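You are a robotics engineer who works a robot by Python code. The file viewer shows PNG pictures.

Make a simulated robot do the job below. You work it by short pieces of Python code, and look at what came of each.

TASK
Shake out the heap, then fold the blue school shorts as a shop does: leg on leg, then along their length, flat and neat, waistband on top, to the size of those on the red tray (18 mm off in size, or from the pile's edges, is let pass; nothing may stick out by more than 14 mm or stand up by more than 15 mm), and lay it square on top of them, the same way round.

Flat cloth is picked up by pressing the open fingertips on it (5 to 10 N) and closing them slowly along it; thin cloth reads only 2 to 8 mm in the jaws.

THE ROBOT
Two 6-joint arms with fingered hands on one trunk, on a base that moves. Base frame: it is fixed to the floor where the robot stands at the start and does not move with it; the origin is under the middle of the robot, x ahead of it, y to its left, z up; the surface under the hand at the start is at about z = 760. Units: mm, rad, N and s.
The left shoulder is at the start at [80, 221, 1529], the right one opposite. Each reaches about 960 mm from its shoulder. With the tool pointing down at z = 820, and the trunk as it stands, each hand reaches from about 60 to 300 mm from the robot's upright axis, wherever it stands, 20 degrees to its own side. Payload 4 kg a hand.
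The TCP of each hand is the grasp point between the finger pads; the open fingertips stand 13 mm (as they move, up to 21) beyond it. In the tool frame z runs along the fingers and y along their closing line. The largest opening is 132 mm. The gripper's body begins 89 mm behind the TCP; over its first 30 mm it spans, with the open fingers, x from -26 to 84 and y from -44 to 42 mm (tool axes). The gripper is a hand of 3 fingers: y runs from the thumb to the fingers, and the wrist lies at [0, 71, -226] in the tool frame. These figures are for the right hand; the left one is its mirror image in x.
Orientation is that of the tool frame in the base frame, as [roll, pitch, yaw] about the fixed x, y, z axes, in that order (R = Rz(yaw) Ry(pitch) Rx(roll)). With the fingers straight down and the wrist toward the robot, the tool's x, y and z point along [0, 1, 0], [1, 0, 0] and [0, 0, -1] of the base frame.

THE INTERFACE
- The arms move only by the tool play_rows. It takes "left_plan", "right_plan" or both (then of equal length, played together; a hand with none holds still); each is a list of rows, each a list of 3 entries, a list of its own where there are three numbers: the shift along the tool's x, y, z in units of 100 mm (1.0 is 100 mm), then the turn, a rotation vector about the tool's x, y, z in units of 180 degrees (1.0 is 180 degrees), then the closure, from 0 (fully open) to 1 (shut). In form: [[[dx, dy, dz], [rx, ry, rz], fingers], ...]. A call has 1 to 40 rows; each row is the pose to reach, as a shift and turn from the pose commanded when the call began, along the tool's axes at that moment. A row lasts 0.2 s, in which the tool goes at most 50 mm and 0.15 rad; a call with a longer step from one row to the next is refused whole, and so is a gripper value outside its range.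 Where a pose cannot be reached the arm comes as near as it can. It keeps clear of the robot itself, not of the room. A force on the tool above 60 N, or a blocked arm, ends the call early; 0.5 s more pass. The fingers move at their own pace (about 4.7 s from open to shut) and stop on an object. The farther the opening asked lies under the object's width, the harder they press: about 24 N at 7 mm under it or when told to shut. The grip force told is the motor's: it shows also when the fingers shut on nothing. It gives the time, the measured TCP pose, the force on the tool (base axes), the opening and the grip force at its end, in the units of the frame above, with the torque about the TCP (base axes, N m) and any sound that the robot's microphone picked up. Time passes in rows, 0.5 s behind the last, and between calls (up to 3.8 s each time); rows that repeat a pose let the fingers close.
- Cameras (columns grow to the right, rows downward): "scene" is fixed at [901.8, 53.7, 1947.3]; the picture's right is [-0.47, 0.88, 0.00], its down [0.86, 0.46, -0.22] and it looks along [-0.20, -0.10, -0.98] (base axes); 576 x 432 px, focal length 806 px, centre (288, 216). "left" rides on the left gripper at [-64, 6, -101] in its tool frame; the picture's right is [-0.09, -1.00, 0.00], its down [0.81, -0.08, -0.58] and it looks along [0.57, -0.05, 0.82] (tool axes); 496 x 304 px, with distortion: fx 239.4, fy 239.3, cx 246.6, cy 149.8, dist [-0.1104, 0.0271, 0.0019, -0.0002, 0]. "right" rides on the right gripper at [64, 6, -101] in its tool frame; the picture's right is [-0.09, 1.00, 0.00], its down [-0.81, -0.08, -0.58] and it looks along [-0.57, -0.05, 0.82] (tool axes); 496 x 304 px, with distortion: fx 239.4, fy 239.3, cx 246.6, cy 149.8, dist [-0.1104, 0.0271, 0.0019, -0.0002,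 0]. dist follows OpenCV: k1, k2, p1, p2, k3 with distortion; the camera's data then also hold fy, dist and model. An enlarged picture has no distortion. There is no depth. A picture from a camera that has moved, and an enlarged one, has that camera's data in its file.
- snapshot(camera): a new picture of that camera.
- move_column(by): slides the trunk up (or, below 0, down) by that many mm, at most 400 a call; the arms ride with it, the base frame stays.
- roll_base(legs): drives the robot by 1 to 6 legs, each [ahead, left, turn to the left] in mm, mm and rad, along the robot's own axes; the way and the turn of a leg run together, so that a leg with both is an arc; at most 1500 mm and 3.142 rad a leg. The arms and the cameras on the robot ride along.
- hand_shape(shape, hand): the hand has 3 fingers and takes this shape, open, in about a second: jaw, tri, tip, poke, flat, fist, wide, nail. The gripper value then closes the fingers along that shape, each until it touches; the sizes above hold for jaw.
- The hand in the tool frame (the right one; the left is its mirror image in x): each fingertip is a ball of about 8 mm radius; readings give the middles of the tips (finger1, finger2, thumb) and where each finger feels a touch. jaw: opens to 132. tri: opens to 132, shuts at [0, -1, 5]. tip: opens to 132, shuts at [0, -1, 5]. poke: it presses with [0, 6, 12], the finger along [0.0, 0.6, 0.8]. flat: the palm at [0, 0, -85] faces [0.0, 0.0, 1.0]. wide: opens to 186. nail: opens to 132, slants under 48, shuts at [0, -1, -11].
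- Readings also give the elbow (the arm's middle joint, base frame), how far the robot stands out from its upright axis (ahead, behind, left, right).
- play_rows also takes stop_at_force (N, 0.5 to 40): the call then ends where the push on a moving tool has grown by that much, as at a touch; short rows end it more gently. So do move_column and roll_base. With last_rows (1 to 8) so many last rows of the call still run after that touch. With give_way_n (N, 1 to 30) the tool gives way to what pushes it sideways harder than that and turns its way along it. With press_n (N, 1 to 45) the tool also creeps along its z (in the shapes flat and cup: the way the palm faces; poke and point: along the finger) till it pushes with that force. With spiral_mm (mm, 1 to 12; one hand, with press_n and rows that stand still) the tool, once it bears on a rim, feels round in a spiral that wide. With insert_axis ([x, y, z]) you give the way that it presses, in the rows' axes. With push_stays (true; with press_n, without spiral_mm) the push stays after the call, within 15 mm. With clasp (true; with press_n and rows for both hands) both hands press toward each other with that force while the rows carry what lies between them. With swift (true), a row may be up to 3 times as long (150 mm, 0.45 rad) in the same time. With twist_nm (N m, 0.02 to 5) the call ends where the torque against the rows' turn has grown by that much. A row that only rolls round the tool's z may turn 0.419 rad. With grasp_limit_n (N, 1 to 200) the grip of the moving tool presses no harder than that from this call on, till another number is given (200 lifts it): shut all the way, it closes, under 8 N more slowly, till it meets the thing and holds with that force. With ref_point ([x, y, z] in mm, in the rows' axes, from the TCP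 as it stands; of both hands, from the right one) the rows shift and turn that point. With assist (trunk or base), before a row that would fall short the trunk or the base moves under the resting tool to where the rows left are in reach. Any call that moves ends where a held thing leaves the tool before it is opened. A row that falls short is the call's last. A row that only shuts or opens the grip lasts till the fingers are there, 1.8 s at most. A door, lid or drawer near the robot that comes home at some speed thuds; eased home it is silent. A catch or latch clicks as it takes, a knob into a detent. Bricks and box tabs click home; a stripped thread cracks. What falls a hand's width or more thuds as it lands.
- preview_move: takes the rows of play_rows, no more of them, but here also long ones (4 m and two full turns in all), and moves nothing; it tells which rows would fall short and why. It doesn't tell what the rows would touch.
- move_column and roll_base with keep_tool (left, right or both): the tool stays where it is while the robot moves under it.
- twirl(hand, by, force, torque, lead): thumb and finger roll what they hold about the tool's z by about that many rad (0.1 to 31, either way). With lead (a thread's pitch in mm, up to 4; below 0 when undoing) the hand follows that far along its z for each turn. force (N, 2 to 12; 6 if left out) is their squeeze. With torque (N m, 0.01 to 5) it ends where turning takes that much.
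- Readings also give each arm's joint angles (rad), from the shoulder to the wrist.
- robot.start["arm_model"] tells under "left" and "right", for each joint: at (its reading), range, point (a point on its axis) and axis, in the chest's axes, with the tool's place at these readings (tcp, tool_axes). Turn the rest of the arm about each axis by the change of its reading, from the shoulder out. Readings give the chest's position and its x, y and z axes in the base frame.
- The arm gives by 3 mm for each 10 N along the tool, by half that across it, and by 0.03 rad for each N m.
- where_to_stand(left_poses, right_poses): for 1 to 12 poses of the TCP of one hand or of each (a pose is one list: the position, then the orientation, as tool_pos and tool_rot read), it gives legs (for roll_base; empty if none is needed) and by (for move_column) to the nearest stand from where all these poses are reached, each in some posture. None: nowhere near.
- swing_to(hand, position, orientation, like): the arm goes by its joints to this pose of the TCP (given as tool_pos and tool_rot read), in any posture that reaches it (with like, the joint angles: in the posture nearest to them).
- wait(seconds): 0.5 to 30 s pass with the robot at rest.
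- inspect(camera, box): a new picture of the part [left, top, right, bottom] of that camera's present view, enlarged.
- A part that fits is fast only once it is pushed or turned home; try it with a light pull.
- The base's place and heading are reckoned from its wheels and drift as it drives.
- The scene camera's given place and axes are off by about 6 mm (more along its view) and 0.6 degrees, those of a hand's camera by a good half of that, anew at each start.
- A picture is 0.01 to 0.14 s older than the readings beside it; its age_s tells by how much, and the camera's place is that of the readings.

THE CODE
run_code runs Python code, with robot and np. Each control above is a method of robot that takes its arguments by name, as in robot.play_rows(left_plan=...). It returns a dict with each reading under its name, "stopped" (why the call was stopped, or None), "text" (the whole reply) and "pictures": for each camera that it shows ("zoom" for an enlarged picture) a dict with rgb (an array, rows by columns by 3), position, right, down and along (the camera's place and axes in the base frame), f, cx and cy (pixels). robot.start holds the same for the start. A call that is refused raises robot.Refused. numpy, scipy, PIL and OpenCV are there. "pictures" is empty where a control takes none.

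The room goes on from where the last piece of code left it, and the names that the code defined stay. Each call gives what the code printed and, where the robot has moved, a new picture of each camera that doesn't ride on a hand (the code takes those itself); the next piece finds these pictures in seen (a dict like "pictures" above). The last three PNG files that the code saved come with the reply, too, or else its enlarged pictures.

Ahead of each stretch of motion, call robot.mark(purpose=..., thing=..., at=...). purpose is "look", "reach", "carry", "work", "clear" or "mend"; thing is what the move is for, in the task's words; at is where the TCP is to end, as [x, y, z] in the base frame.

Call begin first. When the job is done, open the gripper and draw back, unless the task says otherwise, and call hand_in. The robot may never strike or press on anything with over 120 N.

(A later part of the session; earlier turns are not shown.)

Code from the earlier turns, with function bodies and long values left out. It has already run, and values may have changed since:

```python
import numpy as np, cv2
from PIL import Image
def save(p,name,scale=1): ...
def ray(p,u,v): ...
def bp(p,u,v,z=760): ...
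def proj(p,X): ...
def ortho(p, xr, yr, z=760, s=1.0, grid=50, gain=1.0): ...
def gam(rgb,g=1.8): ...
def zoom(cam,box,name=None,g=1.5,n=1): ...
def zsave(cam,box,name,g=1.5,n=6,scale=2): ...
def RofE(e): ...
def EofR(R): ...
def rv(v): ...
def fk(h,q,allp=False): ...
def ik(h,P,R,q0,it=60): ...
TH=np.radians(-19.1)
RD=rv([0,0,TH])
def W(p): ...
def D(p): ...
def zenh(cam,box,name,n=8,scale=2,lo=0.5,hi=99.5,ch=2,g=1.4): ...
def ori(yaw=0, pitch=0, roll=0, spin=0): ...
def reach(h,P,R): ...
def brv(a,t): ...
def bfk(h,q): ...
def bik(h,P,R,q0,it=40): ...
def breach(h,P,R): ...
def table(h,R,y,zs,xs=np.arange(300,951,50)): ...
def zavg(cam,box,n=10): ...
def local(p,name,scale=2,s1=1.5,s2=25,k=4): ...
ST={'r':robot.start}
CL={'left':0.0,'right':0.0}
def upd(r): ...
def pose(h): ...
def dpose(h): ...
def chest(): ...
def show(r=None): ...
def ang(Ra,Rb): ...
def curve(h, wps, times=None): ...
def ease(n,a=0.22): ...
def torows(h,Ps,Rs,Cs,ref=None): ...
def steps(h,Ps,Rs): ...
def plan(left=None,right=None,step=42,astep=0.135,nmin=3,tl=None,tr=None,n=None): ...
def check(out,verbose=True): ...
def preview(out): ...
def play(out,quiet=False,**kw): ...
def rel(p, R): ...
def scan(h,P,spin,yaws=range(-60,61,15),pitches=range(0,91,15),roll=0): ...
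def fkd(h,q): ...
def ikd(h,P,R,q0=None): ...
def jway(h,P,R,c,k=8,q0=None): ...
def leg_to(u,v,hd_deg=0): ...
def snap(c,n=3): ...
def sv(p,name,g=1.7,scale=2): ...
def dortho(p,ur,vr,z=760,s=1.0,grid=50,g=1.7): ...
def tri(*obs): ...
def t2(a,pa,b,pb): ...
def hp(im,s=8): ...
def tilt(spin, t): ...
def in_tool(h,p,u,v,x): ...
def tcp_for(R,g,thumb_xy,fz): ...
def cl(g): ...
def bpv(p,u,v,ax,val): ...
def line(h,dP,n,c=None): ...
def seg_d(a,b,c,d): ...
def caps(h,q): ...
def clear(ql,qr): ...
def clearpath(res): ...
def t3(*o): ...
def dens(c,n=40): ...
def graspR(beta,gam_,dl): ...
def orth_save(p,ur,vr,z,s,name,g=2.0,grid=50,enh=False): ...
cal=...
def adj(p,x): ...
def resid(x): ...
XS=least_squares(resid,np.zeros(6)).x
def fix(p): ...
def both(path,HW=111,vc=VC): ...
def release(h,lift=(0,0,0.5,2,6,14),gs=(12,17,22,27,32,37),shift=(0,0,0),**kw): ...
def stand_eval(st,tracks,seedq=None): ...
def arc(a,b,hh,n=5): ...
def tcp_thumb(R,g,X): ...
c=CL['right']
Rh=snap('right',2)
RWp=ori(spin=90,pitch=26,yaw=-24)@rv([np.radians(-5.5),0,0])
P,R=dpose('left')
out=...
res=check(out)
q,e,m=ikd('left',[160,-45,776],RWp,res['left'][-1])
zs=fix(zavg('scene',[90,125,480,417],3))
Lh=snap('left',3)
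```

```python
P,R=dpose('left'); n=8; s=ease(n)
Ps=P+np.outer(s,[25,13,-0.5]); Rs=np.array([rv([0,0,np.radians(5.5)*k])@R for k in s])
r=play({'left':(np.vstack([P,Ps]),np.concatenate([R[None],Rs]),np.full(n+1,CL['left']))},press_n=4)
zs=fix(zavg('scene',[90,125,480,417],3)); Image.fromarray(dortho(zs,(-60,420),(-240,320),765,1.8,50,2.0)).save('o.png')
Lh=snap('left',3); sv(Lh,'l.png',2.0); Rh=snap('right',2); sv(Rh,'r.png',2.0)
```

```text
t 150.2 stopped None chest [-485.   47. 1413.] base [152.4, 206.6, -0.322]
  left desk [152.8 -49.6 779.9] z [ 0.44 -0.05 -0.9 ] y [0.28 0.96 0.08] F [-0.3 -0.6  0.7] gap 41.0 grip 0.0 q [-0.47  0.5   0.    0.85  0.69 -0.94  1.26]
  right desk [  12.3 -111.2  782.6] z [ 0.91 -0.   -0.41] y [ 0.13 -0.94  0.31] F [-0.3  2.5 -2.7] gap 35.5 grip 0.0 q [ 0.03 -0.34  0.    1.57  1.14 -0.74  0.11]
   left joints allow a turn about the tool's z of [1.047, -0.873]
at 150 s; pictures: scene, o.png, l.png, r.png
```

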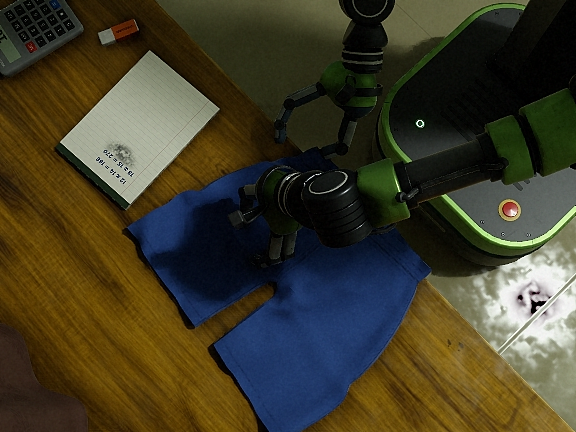

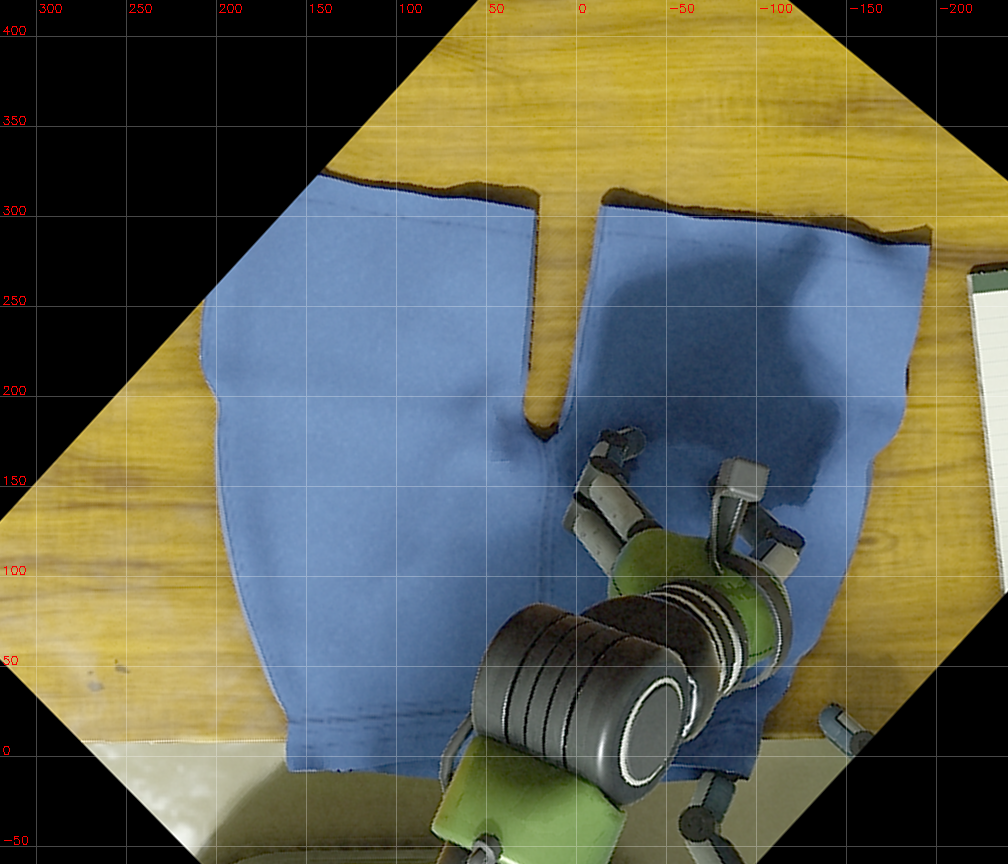

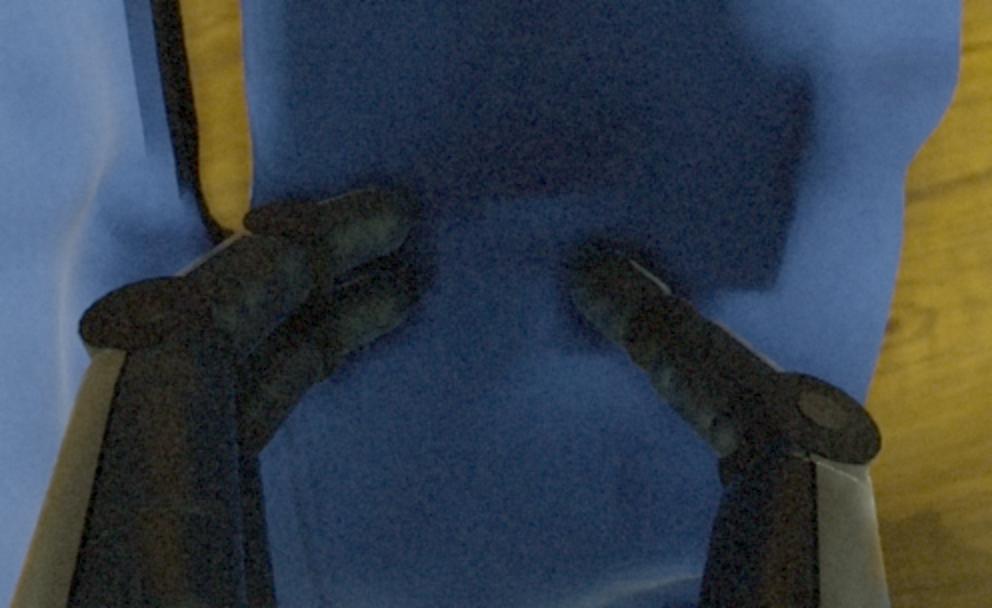

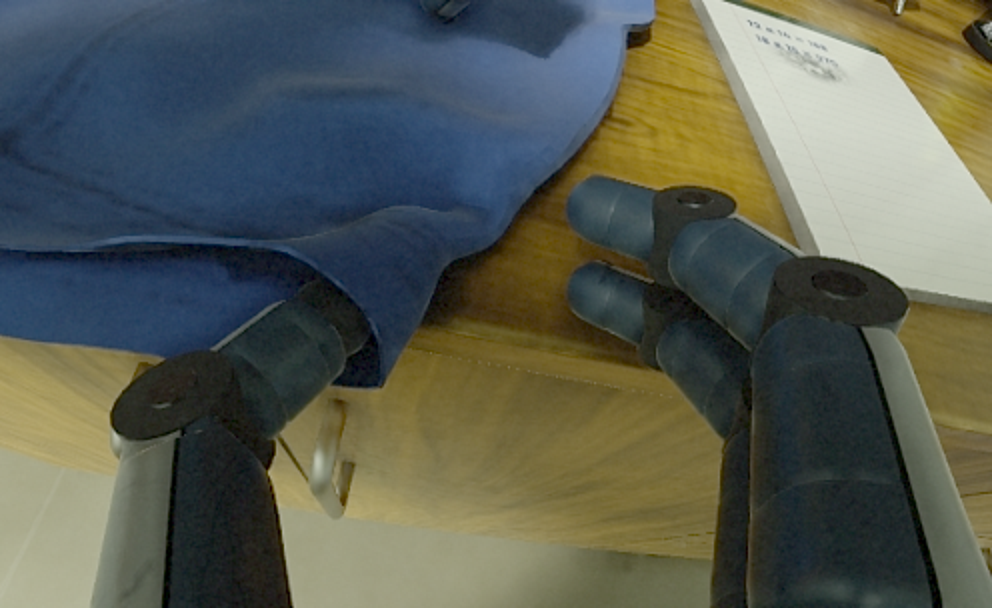

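```python
r=play({'left':line('left',[0,0,0],4)},press_n=5,push_stays=True)
robot.mark(purpose='clear',thing='right waistband corner of the blue school shorts',at=list(map(float,W([-35,-100,792]))))
P,R=dpose('right'); c=CL['right']
out=plan(right=[(P+[-20,6,3],R,c),(P+[-46,10,10],R,c)],step=7,astep=0.1); check(out); r=play(out,stop_at_force=5)
zs=fix(zavg('scene',[90,125,480,417],3)); Image.fromarray(dortho(zs,(-60,420),(-240,320),765,1.8,50,2.0)).save('o.png')
Rh=snap('right',2); sv(Rh,'r.png',2.0)
```

```text
t 151.4 stopped None chest [-486.   47. 1413.] base [152.4, 206.6, -0.322]
  left desk [154.1 -49.9 778.2] z [ 0.44 -0.05 -0.89] y [0.28 0.96 0.09] F [-0.4  0.4  2.7] gap 40.6 grip 0.1 q [-0.47  0.5   0.    0.83  0.69 -0.93  1.25]
  right desk [  12.2 -111.2  782.7] z [ 0.91 -0.   -0.41] y [ 0.13 -0.94  0.31] F [-0.3  2.5 -2.8] gap 35.5 grip 0.1 q [ 0.03 -0.34  0.    1.57  1.14 -0.74  0.11]
   left_mean force [-0.39, 0.01, 1.53]
   left_still pressing with 5
   right_mean force [0.45, 2.44, -2.72]
   left joints allow a turn about the tool's z of [0.873, -0.873]
right rows 9 max err 0.0 min margin 0.70 at 8 end q [-0.03 -0.45  0.    1.68  1.14 -0.69  0.13] max dq 0.02
t 154.7 stopped None chest [-486.   47. 1413.] base [152.4, 206.6, -0.322]
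  left desk [154.3 -49.6 778. ] z [ 0.44 -0.05 -0.9 ] y [0.28 0.96 0.08] F [-1.7  0.3  5.3] gap 39.4 grip 0.1 q [-0.47  0.51  0.    0.83  0.7  -0.93  1.25]
  right desk [ -33.8 -101.1  792.6] z [ 0.91 -0.   -0.41] y [ 0.13 -0.94  0.31] F [-0.2  3.2 -1.8] gap 35.5 grip 0.0 q [-0.03 -0.46  0.    1.68  1.14 -0.69  0.13]
   left_still pressing with 5
   left_touch [None, None, [5.2, -32.1, 15.1]]
   right joints allow a turn about the tool's z of [1.222, -4.538]
at 155 s; pictures: scene, o.png, r.png
```

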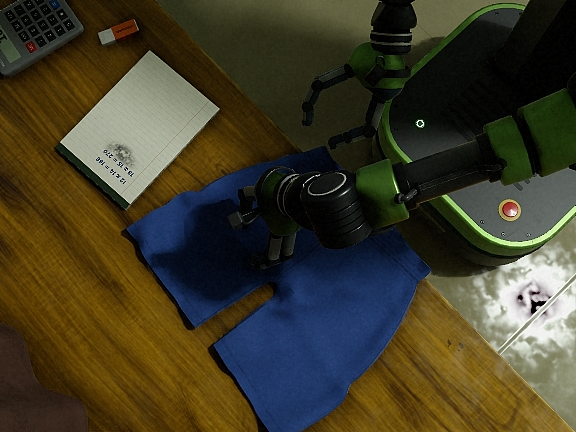

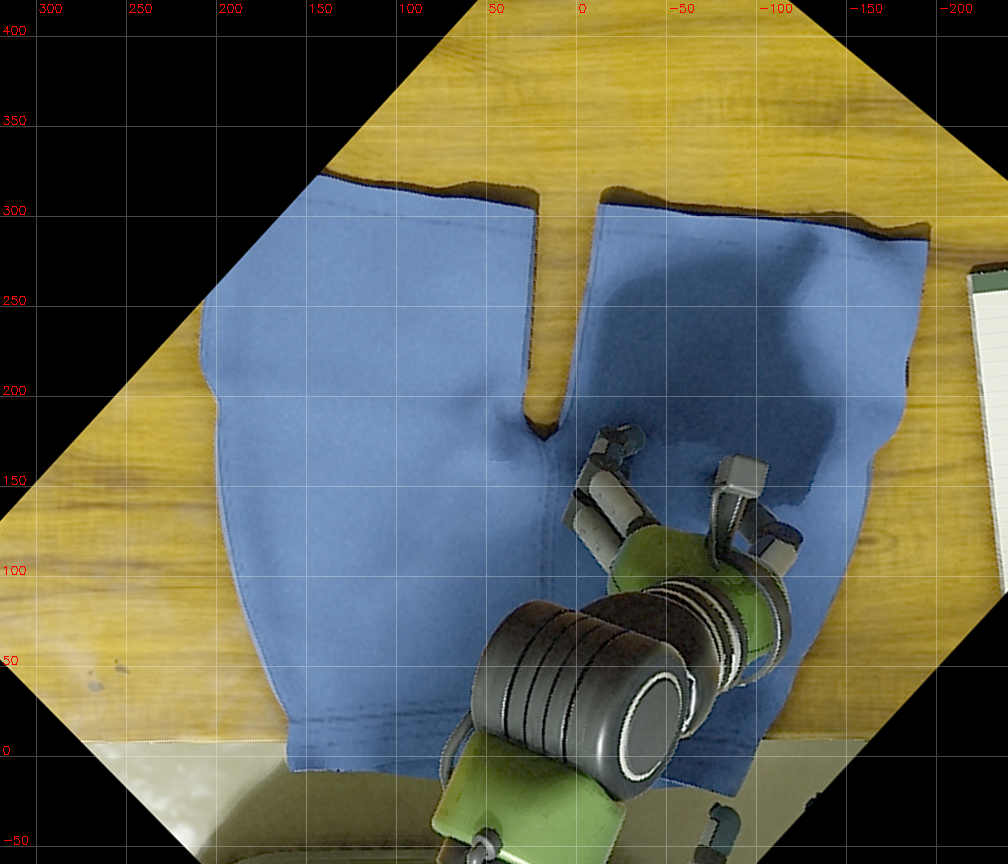

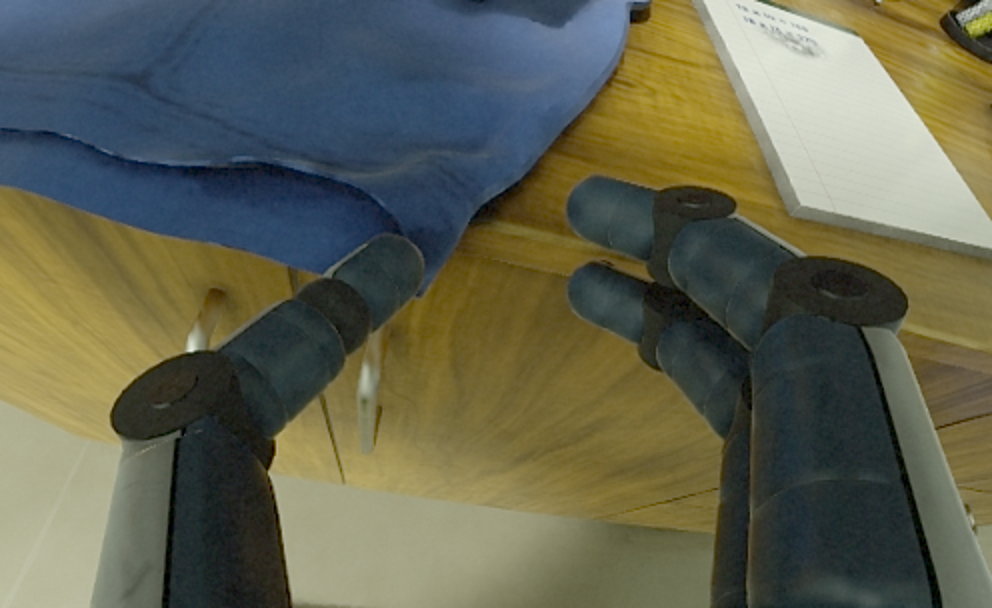

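```python
STF=(-385,-105,33)
def via_stand(st,P,R):
    # pose now that becomes (P,R) once the robot stands at st
    Rz=rv([0,0,np.radians(st[2])]); c=D(ST['r']['chest position']); cp,C=chest(); hd=np.arctan2(C[1,0],C[0,0])-TH; Rn=rv([0,0,hd])
    p=Rz.T@(np.array(P,float)-[st[0],st[1],0]); return Rn@p+[c[0],c[1],0],Rn@Rz.T@R
PLa,RLa=via_stand(STF,[18,165,860],ori(spin=108,pitch=4)); PRa,RRa=via_stand(STF,[318,205,880],ori(spin=-96,pitch=14)); print(PLa,PRa)
P,R=dpose('left'); Pr,Rr=dpose('right')
wl=[(P+[-8,0,30],R,cl(40)),([70,0,850],ori(spin=85,pitch=14,yaw=-10),cl(40)),(PLa,RLa,cl(42))]
wr=[(Pr+[-4,-14,40],ori(spin=-80,pitch=58),cl(38)),([70,-135,880],ori(spin=-105,pitch=35,yaw=-8),cl(44)),(PRa,RRa,cl(50))]
out=plan(left=wl,right=wr,tl=[0.15,0.45,1],tr=[0.22,0.55,1],step=32,astep=0.13)
res=check(out); clearpath(res); print(robot.preview_move(**{h+'_plan':torows(h,*o) for h,o in out.items()})['text'])
```

```text
[ -1.00597879  58.3763457  860.        ] [273.61655393 -68.8339704  880.        ]
left rows 21 max err 0.0 min margin 0.37 at 20 end q [-0.32  0.15  0.    1.63  0.72 -1.64  1.71] max dq 0.11
right rows 21 max err 0.0 min margin 0.61 at 8 end q [-0.12  0.65  0.    0.92  0.43 -0.92  2.14] max dq 0.22
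arm gap (18, 'th', 'th') at 9 end (123, 'cam', 'fore')
every row is in reach
left fingertips at the last pose, as now bent (base frame): [[643.0, 72.0, 853.0], [623.0, 85.0, 852.0], [601.0, 31.0, 855.0]]
right fingertips at the last pose, as now bent (base frame): [[822.0, -179.0, 878.0], [810.0, -159.0, 872.0], [859.0, -141.0, 877.0]]
at 155 s; pictures: scene
```

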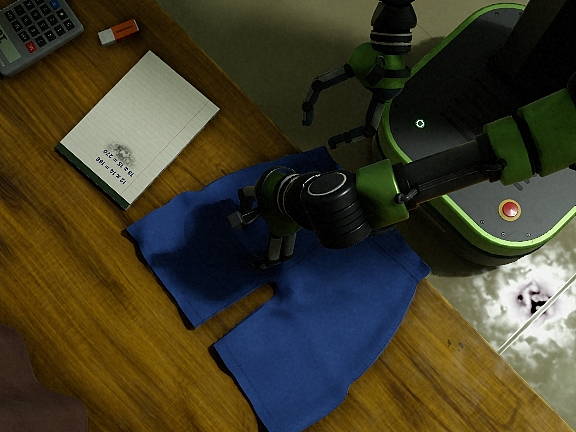

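```python
wl=[(P+[-8,0,30],R,cl(40)),([70,15,850],ori(spin=85,pitch=14,yaw=-10),cl(40)),(PLa,RLa,cl(42))]
wr=[(Pr+[-4,-24,40],ori(spin=-80,pitch=58),cl(38)),([70,-160,880],ori(spin=-105,pitch=35,yaw=-8),cl(44)),(PRa,RRa,cl(50))]
out=plan(left=wl,right=wr,tl=[0.15,0.4,1],tr=[0.22,0.55,1],step=34,astep=0.13)
res=check(out); clearpath(res)
robot.mark(purpose='reach',thing='left waist and hem corners of the blue school shorts',at=list(map(float,W([18,165,860]))))
r=play(out)
lg=leg_to(STF[0]-1,STF[1],STF[2]); print(lg)
r=upd(robot.roll_base(legs=[lg])); show()
zs=fix(zavg('scene',[90,140,480,432],3)); Image.fromarray(dortho(zs,(-60,420),(-240,320),765,1.8,50,2.0)).save('o.png')
Lh=snap('left',3); sv(Lh,'l.png',2.0); Rh=snap('right',2); sv(Rh,'r.png',1.8)
```

```text
left rows 21 max err 0.0 min margin 0.37 at 20 end q [-0.32  0.15  0.    1.63  0.72 -1.64  1.71] max dq 0.15
right rows 21 max err 0.0 min margin 0.61 at 8 end q [-0.12  0.65  0.    0.92  0.43 -0.92  2.14] max dq 0.21
arm gap (55, 'th', 'th') at 9 end (123, 'cam', 'fore')
t 159.9 stopped None chest [-484.   48. 1413.] base [152.4, 206.6, -0.32]
  left desk [ -2.2  58.3 858.4] z [ 0.06 -0.04 -1.  ] y [ 0.25  0.97 -0.02] F [ 0.5 -0.   1.2] gap 40.2 grip 0.2 q [-0.33  0.13  0.    1.66  0.71 -1.63  1.72]
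  right desk [273.5 -68.6 879.9] z [ 0.2  -0.13 -0.97] y [-0.62 -0.79 -0.02] F [0.7 0.7 0.3] gap 49.5 grip 0.1 q [-0.12  0.62  0.    0.97  0.42 -0.94  2.15]
   left joints allow a turn about the tool's z of [0.524, -1.222]
   right joints allow a turn about the tool's z of [0.524, -0.873]
[56.138350318398906, -179.8657298561669, 0.5626007660272119]
t 162.4 stopped None chest [-378. -108. 1413.] base [199.4, 21.4, 0.24]
  left desk [ 21.9 160.6 858.3] z [ 0.07  0.   -1.  ] y [-0.31  0.95 -0.02] F [0.4 0.4 0.5] gap 40.2 grip 0.1 q [-0.33  0.13  0.    1.66  0.71 -1.63  1.72]
  right desk [322.1 201.7 879.8] z [ 0.24 -0.   -0.97] y [-0.1  -0.99 -0.02] F [ 0.5  0.7 -0.3] gap 49.5 grip 0.1 q [-0.12  0.62  0.    0.98  0.42 -0.94  2.15]
at 162 s; pictures: scene, o.png, l.png, r.png
```

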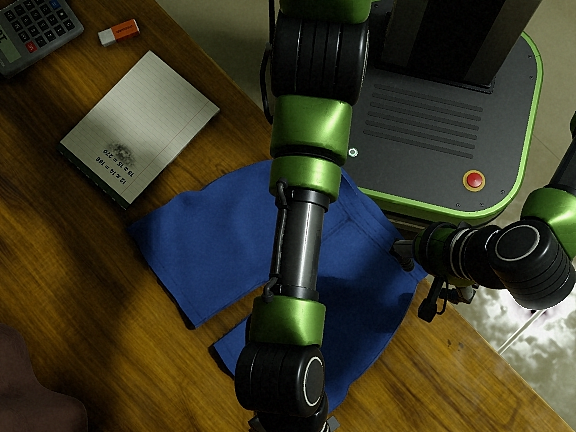

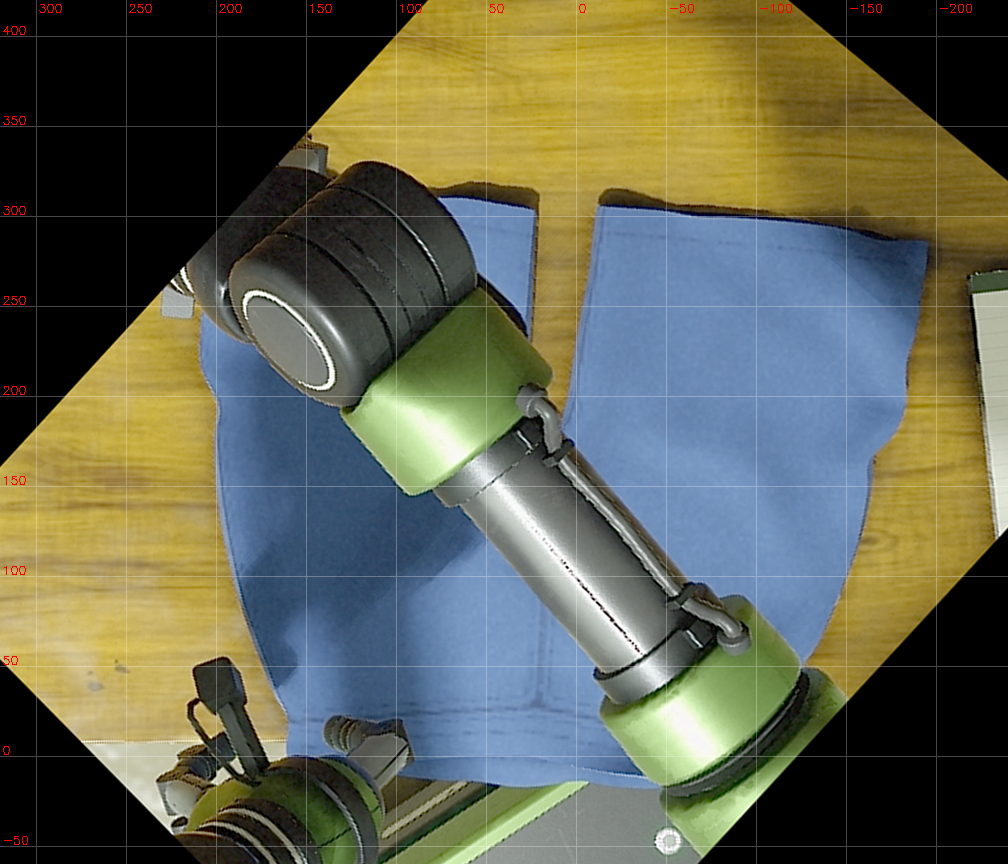

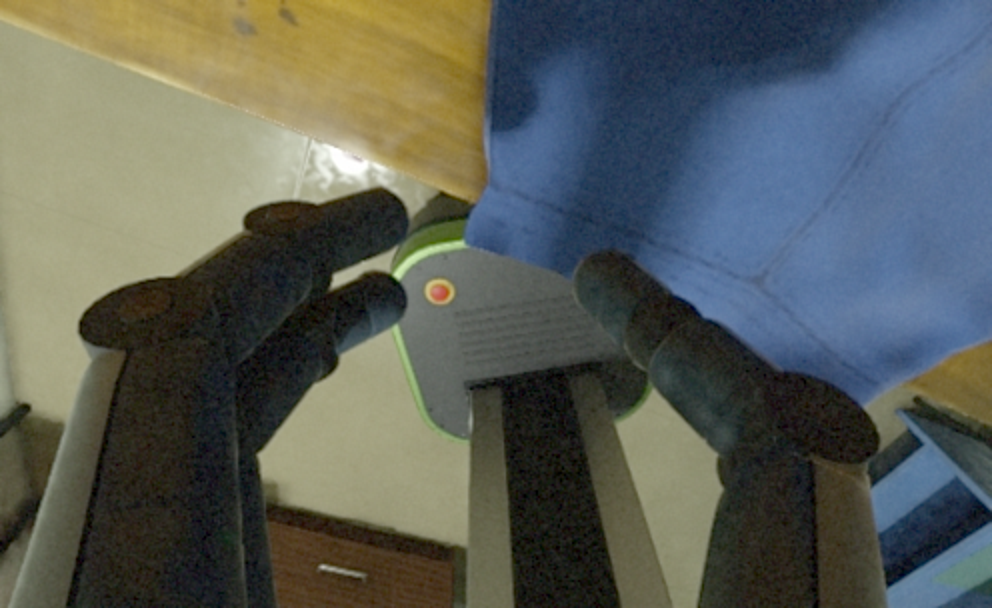

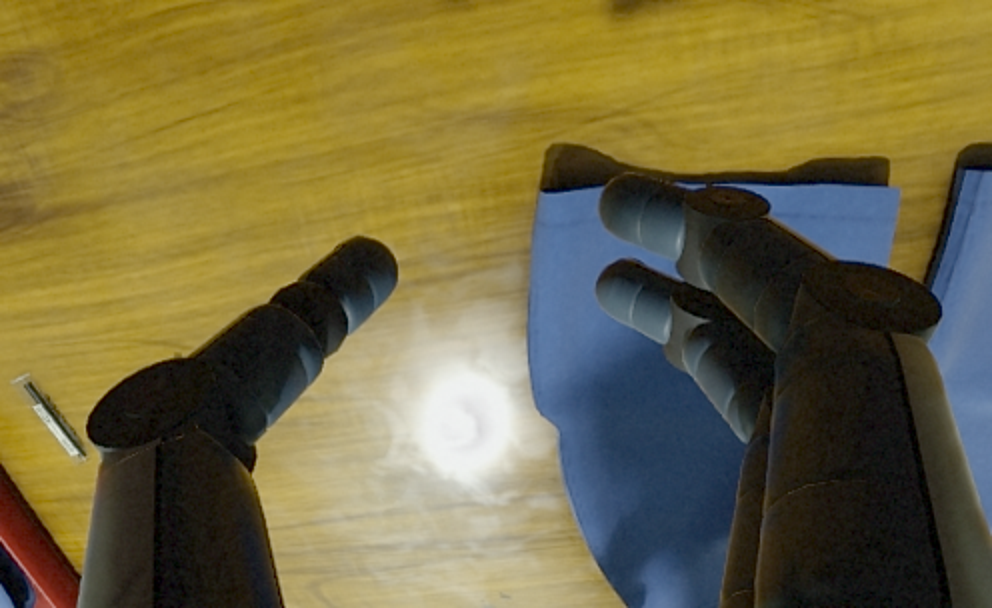

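```python
zsp=zavg('left',[90,0,175,52],6); sv(zsp,'sp.png',1.3)
zr=zavg('right',[250,55,496,210],3); 
Image.fromarray(np.hstack([dortho(zr,(150,380),(-40,250),766,2,50,1.8),dortho(Lh,(-60,170),(-40,290),766,2,50,1.8)])).save('o.png')
print('old specks',[D(c[0]).round(1) for c in cal[:2]])
print('hem corner',D(bp(Rh,270.5,96.5,770)).round(1),'inner L',D(bp(Rh,449.5,94,768)).round(1),'inner R',D(bp(Rh,482,85,768)).round(1),'kink',D(bp(Rh,279,215,770)).round(1))
print('waist corner',D(bp(Lh,232.5,122,768)).round(1),'fly top',D(bp(Lh,381,140,768)).round(1))
```

```text
old specks [array([ 52.6, 257.5, 761. ]), array([ 46.1, 272. , 761. ])]
hem corner [324.2 184.1 770. ] inner L [299.   13.4 768. ] inner R [302.9 -18.5 768. ] kink [192.6 194.7 770. ]
waist corner [-10.5 156.8 768. ] fly top [ 29.3  16.7 768. ]
at 162 s; pictures: sp.png, o.png
```

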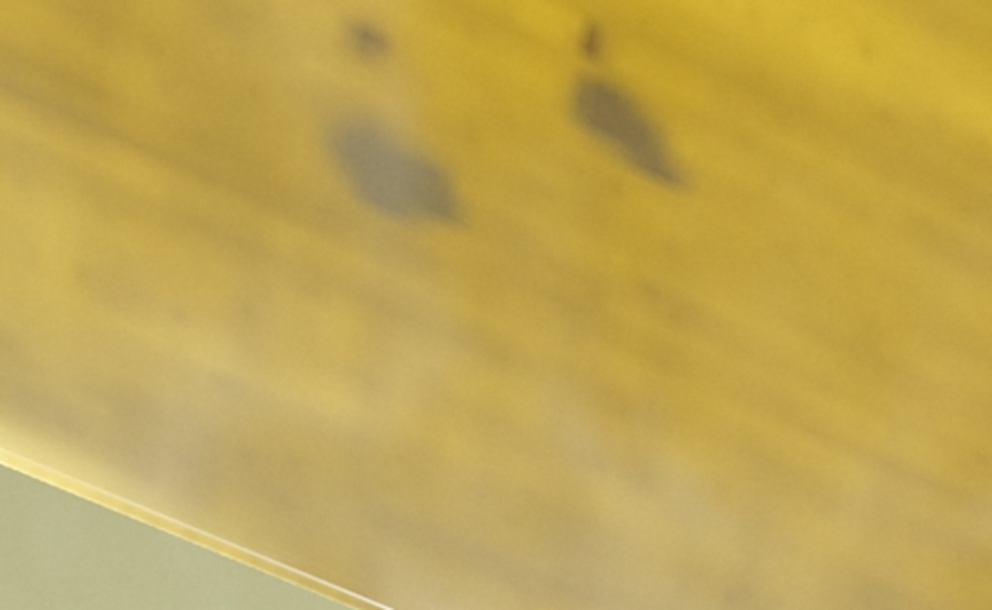

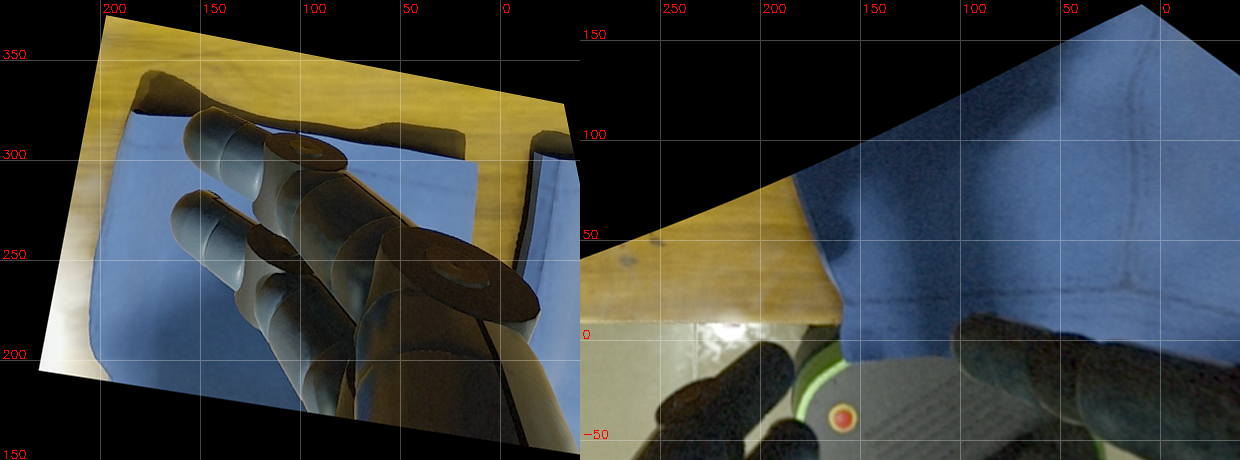

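```python
s1=D(bp(zsp,592/2,42/2,761)); s2=D(bp(zsp,368/2,39/2,761)); print(s1,s2)
OFF=(s1-D(cal[0][0])+s2-D(cal[1][0]))/2; print(OFF)
def fix(p):
    if p.get('fixed'): return p
    q=adj(p,XS); q['position']=q['position']+RD@np.array([OFF[0],OFF[1],0]); q['fixed']=True; return q
zs=fix(zavg('scene',[90,140,480,432],3)); Image.fromarray(dortho(zs,(-60,360),(-220,240),766,2.2,20,2.0)).save('o.png')
```

```text
[ 52.8234177  256.10322255 761.        ] [ 46.57474775 270.74207532 761.        ]
[ 0.38963539 -1.28717292  0.        ]
at 162 s; pictures: o.png
```

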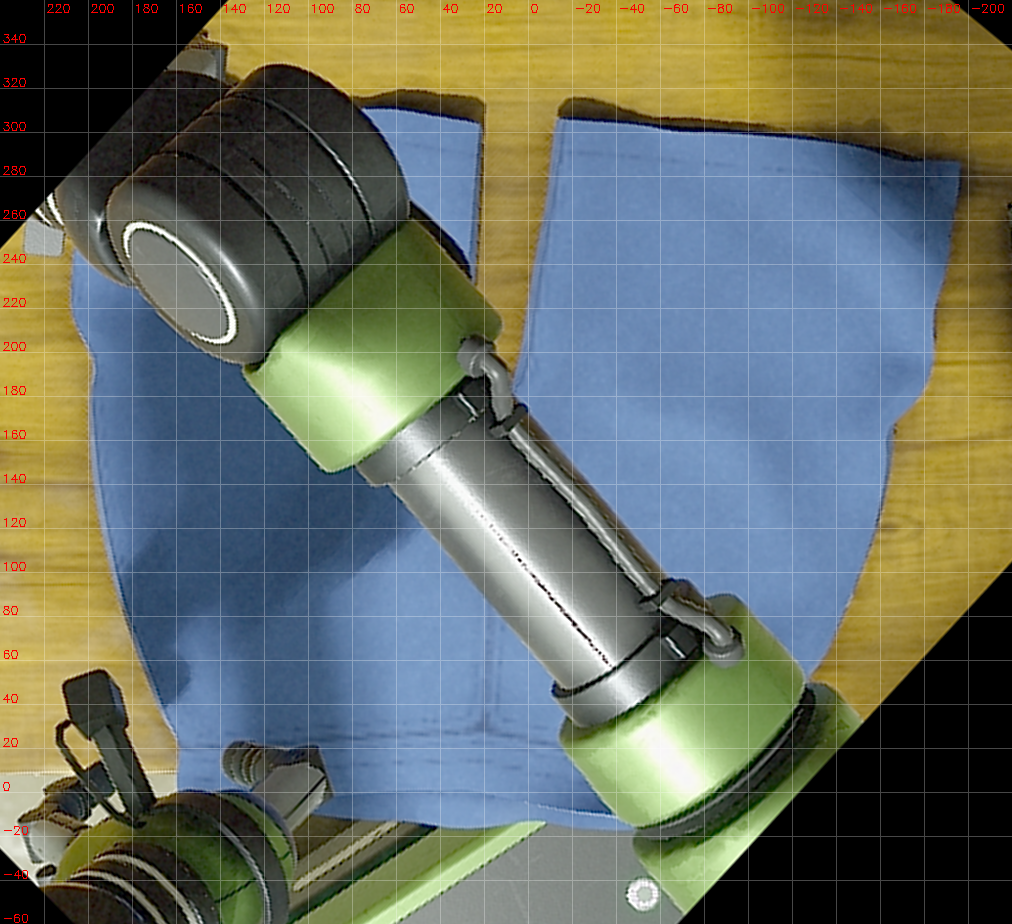

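```python
def ptilt(spin,t,pitch=0,yaw=0): return ori(spin=spin,pitch=pitch,yaw=yaw)@rv([np.radians(t),0,0])
def tcp_fing(R,g,fxy,thz):
    fi=R@np.array([0,g/2+7.8,5.2]); th=R@np.array([0,-(g/2+8.6),4.2])
    return np.array([fxy[0]-fi[0],fxy[1]-fi[1],thz-th[2]])
TL=(17,131); FR=(301,160)
RLg=ptilt(98,12); PLg=tcp_for(RLg,38,TL,770.5)
RRg=ptilt(-98,-14,pitch=5); PRg=tcp_fing(RRg,38,FR,770.5); print(PLg,PRg)
out=plan(left=[(PLg+[0,2,26],RLg,cl(38)),(PLg,RLg,cl(38))],right=[(PRg+[2,3,30],RRg,cl(38)),(PRg,RRg,cl(38))],step=22,astep=0.1)
res=check(out); clearpath(res); print(robot.preview_move(**{h+'_plan':torows(h,*o) for h,o in out.items()})['text'])
AX0=np.array([0,23.]); AXa=np.radians(-4.6); AXd=np.array([np.cos(AXa),np.sin(AXa)]); AXn=np.array([-AXd[1],AXd[0]])
def mirror(p): p=np.array(p[:2],float); return p-2*((p-AX0)@AXn)*AXn
print(mirror([-10,157]),mirror([324,188]),mirror([193,196]))
for tl_,tr_ in ((-20,20),(-10,20),(0,10)):
    ql,el,ml=ikd('left',np.r_[mirror([16,142]),790],ptilt(88,tl_),res['left'][-1]); qr,er,mr=ikd('right',np.r_[mirror([303,171]),790],ptilt(-92,tr_,pitch=5),res['right'][-1])
    print(tl_,tr_,round(el,1),ql.round(2),round(er,1),qr.round(2),clear(ql,qr))
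```

```text
[ 13.12123136 158.59887296 781.15840084] [304.90501531 186.9966082  780.89885909]
left rows 7 max err 0.0 min margin 0.28 at 4 end q [-0.23  0.23  0.    1.24  0.89 -1.67  1.37] max dq 0.10
right rows 7 max err 29.1 min margin 0.18 at 3 end q [-0.15  0.77  0.    0.5   0.29 -0.84  2.27] max dq 0.44
arm gap (124, 'cam', 'fore') at 0 end (132, 'cam', 'wrist')
right hand would fall short: row 5, 6, 7 (row 5: the arm is stretched; short by 16.0 mm and 0.052 rad; the last pose is in reach with the trunk moved by -200.0 mm; with assist the robot looks for a place from which the rows are in reach)
left fingertips at the last pose, as now bent (base frame): [[681.0, 169.0, 770.0], [657.0, 174.0, 771.0], [658.0, 116.0, 784.0]]
right fingertips at the last pose, as now bent (base frame): [[945.0, 42.0, 785.0], [924.0, 53.0, 783.0], [965.0, 104.0, 770.0]]
[ -31.2954418  -107.67744764] [ 293.45175391 -191.67898855] [ 162.85785369 -178.63164308]
-20 20 0.0 [-1.06  0.3   0.    1.27  0.32 -1.42  1.99] 0.0 [ 0.72  0.22  0.    1.23  1.05 -1.56  1.34] (60, 'fore', 'fore')
-10 20 0.0 [-0.98  0.25  0.    1.33  0.49 -1.4   1.9 ] 0.0 [ 0.72  0.22  0.    1.23  1.05 -1.56  1.34] (95, 'wrist', 'fore')
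0 10 0.0 [-0.9   0.22  0.    1.35  0.68 -1.39  1.79] 0.0 [ 0.64  0.2   0.    1.33  0.88 -1.51  1.45] (109, 'wrist', 'fore')
at 162 s; pictures: scene
```

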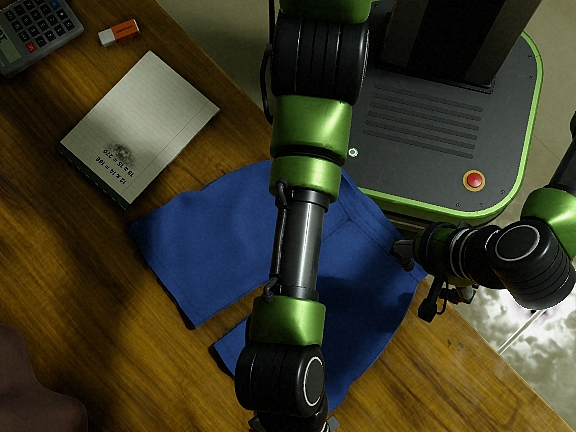

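```python
show()
zs=fix(zavg('scene',[90,140,480,432],3)); Image.fromarray(dortho(zs,(-60,420),(-240,320),765,1.8,50,2.0)).save('o.png')
sv(snap('scene',1),'s.png',1.5)
```

```text
t 162.4 stopped None chest [-378. -108. 1413.] base [199.4, 21.4, 0.24]
  left desk [ 21.9 160.6 858.3] z [ 0.07  0.   -1.  ] y [-0.31  0.95 -0.02] F [0.4 0.4 0.5] gap 40.2 grip 0.1 q [-0.33  0.13  0.    1.66  0.71 -1.63  1.72]
  right desk [322.1 201.7 879.8] z [ 0.24 -0.   -0.97] y [-0.1  -0.99 -0.02] F [ 0.5  0.7 -0.3] gap 49.5 grip 0.1 q [-0.12  0.62  0.    0.98  0.42 -0.94  2.15]
at 162 s; pictures: o.png, s.png
```

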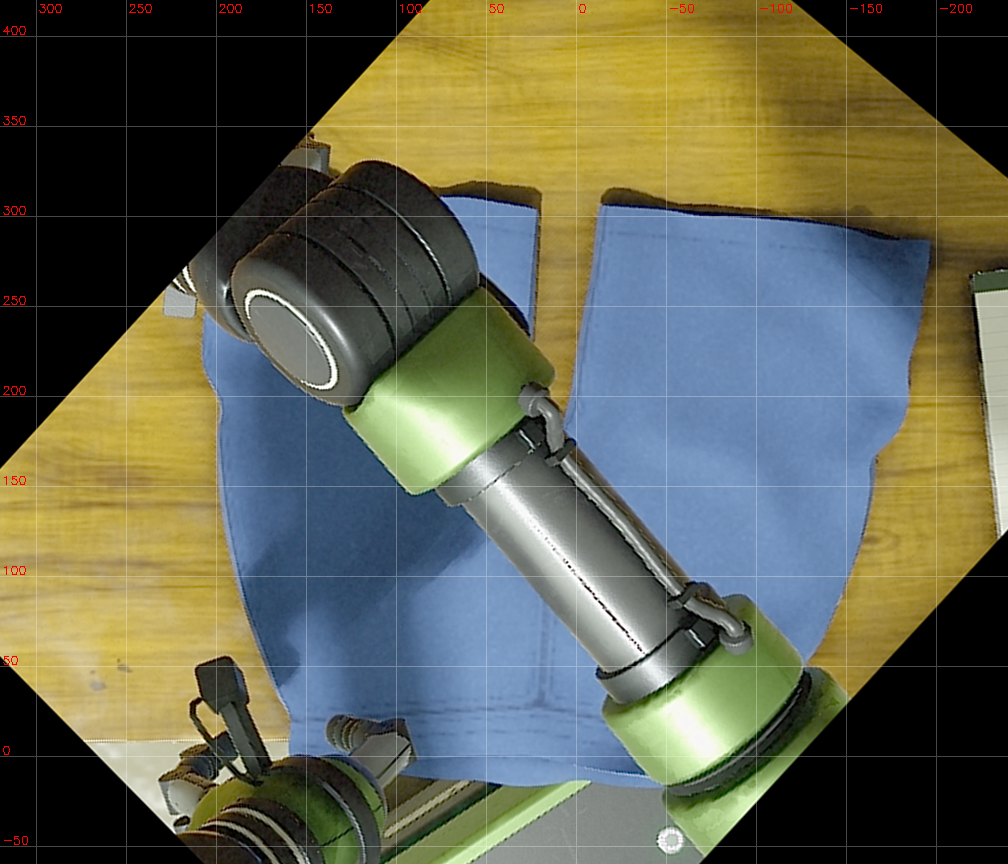

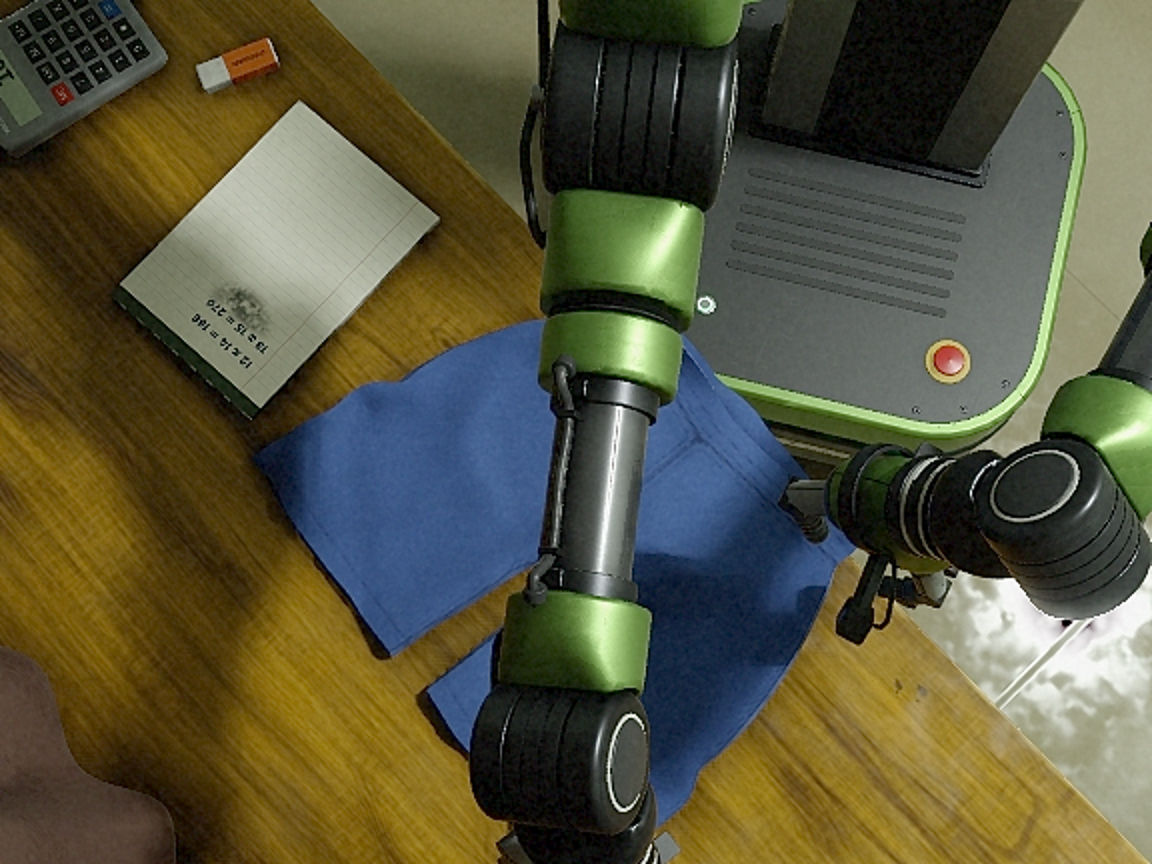

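```python
print(OFF)
def foldtracks(tR=-14,pR=5,spR=-98,n=7):
    RLg=ptilt(98,12); PLg=tcp_for(RLg,38,(17,131),769)
    RRg=ptilt(spR,tR,pitch=pR); PRg=tcp_fing(RRg,44,(301,160),769)
    a=np.array([16,142,778.]); b=np.r_[mirror(a),790]
    c=np.array([303,171,778.]); d=np.r_[mirror(c),790]
    AL=arc(a,b,0.87*np.linalg.norm(a-b)/2,n); AR=arc(c,d,0.87*np.linalg.norm(c-d)/2,n)
    s=np.linspace(0,1,n)
    RL=[ptilt(98-10*x,7-17*x) for x in s]; RR=[ptilt(spR+8*x,-7+27*x,pitch=pR) for x in s]
    return {'left':(np.vstack([PLg,AL]),[RLg]+RL),'right':(np.vstack([PRg,AR]),[RRg]+RR)}
for hz in (1413,1380,1350,1320,1290):
    for tR,pR in ((-14,5),(-12,10),(-8,10)):
        print(hz,tR,pR,stand_eval((-378,-108,33,hz),foldtracks(tR,pR)))
```

```text
[ 0.38963539 -1.28717292  0.        ]
1413 -14 5 None
1413 -12 10 None
1413 -8 10 None
1380 -14 5 None
1380 -12 10 None
1380 -8 10 (np.float64(0.18), np.float64(0.15), 83)
1350 -14 5 None
1350 -12 10 (np.float64(0.12), np.float64(0.16), 75)
1350 -8 10 (np.float64(0.12), np.float64(0.16), 75)
1320 -14 5 (np.float64(0.06), np.float64(0.2), 70)
1320 -12 10 (np.float64(0.06), np.float64(0.16), 70)
1320 -8 10 (np.float64(0.06), np.float64(0.16), 70)
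1290 -14 5 (np.float64(0.01), np.float64(0.21), 64)
1290 -12 10 (np.float64(0.01), np.float64(0.17), 65)
1290 -8 10 (np.float64(0.01), np.float64(0.17), 65)
at 162 s; pictures: none, as the robot has not moved
```

```python
pr=snap('right',3); pl=snap('left',3)
sv(pr,'r.png',1.6); sv(pl,'l.png',1.6)
a=dortho(pr,(180,380),(40,280),765,2.2,20,1.8); b=dortho(pl,(-60,140),(20,260),765,2.2,20,1.8)
Image.fromarray(np.hstack([a,b])).save('o.png')
print({k:[ (j['range']) for j in v['joints']] if 'joints' in v else list(v.keys()) for k,v in robot.start['arm_model'].items()})
```

```text
{'left': ['at', 'range', 'point', 'axis', 'slides', 'tcp', 'tool_axes'], 'right': ['at', 'range', 'point', 'axis', 'slides', 'tcp', 'tool_axes']}
at 162 s; pictures: r.png, l.png, o.png
```

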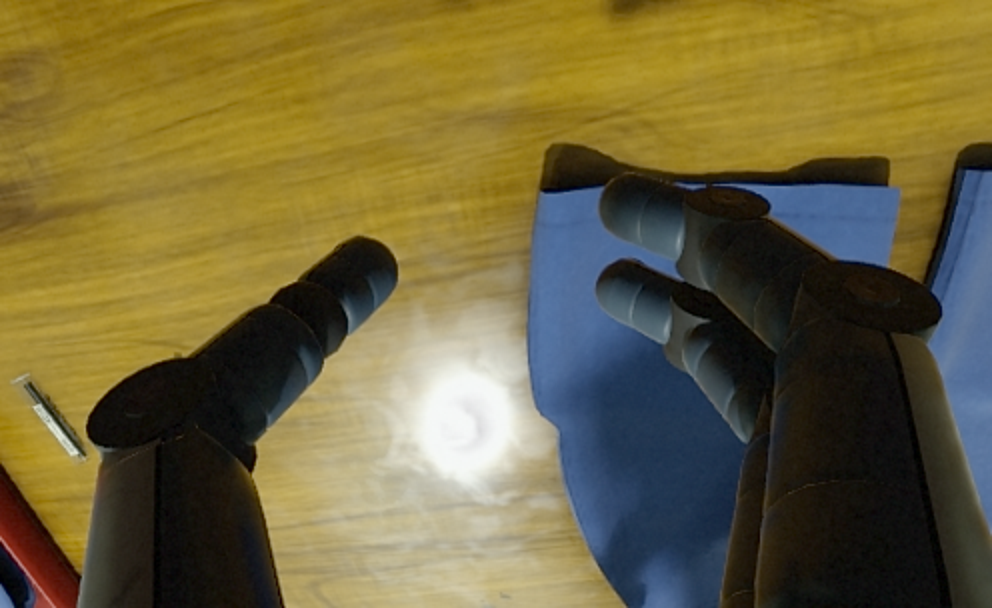

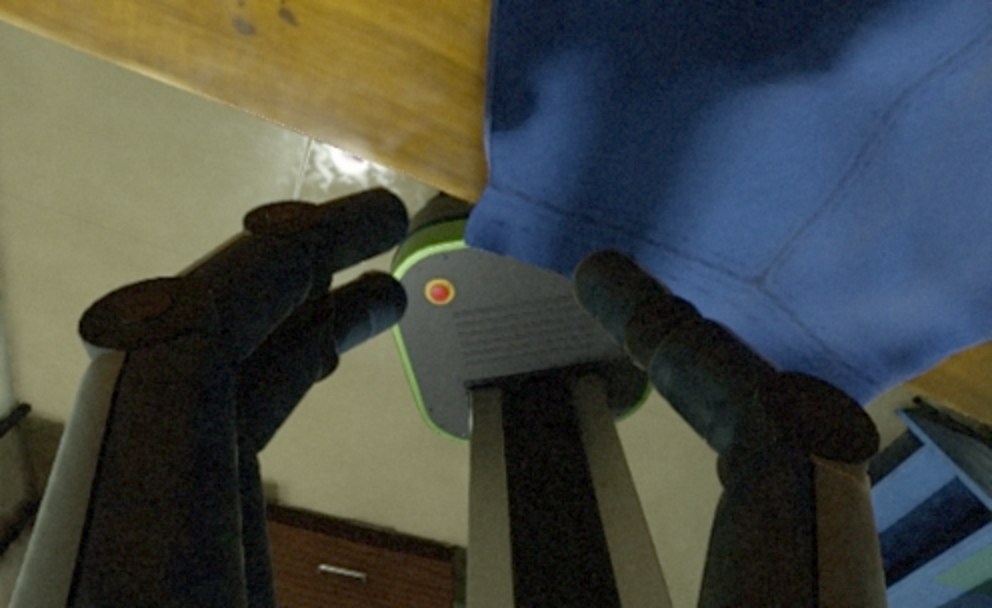

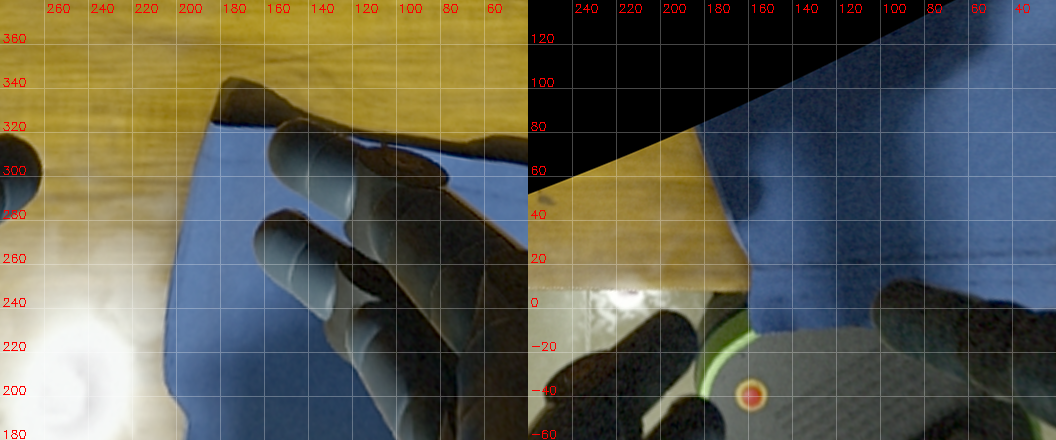

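```python
TL=(17,131); FR=(301,160)
RLg=ptilt(98,12); PLg=tcp_for(RLg,38,TL,770)
RRg=ptilt(-100,-12,pitch=9); PRg=tcp_fing(RRg,42,FR,770)
robot.mark(purpose='reach',thing='left waist corner and left hem corner of the blue shorts',at=W(PRg).tolist())
r=upd(robot.move_column(by=-60)); show(r)
out=plan(left=[(PLg+[0,0,6],RLg,cl(38))],right=[(PRg+[0,2,16],RRg,cl(42)),(PRg+[0,0,6],RRg,cl(42))],step=16)
res=check(out); clearpath(res); preview(out); print(PLg,PRg)
```

```text
t 163.8 stopped None chest [-379. -107. 1353.] base [199.4, 21.4, 0.24]
  left desk [ 21.  160.9 798.8] z [ 0.07  0.   -1.  ] y [-0.31  0.95 -0.02] F [-0.   0.3  0.6] gap 40.2 grip 0.1 q [-0.33  0.13  0.    1.66  0.71 -1.64  1.72]
  right desk [321.8 201.3 820.6] z [ 0.24 -0.   -0.97] y [-0.1  -0.99 -0.02] F [0.2 0.8 0.4] gap 49.5 grip 0.0 q [-0.12  0.62  0.    0.98  0.42 -0.94  2.15]
left rows 4 max err 0.0 min margin 0.21 at 3 end q [-0.23  0.22  0.    1.46  0.91 -1.79  1.53] max dq 0.07
right rows 4 max err 0.0 min margin 0.55 at 3 end q [-0.16  0.8   0.    0.58  0.25 -0.9   2.33] max dq 0.16
arm gap (124, 'cam', 'fore') at 0 end (128, 'cam', 'fore')
every row is in reach
left fingertips at the last pose, as now bent (base frame): [[681.0, 169.0, 775.0], [658.0, 174.0, 776.0], [659.0, 116.0, 789.0]]
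right fingertips at the last pose, as now bent (base frame): [[946.0, 44.0, 788.0], [925.0, 56.0, 785.0], [968.0, 106.0, 776.0]]
[ 13.12123136 158.59887296 780.65840084] [306.15800697 188.80739125 779.37327952]
at 164 s; pictures: scene
```

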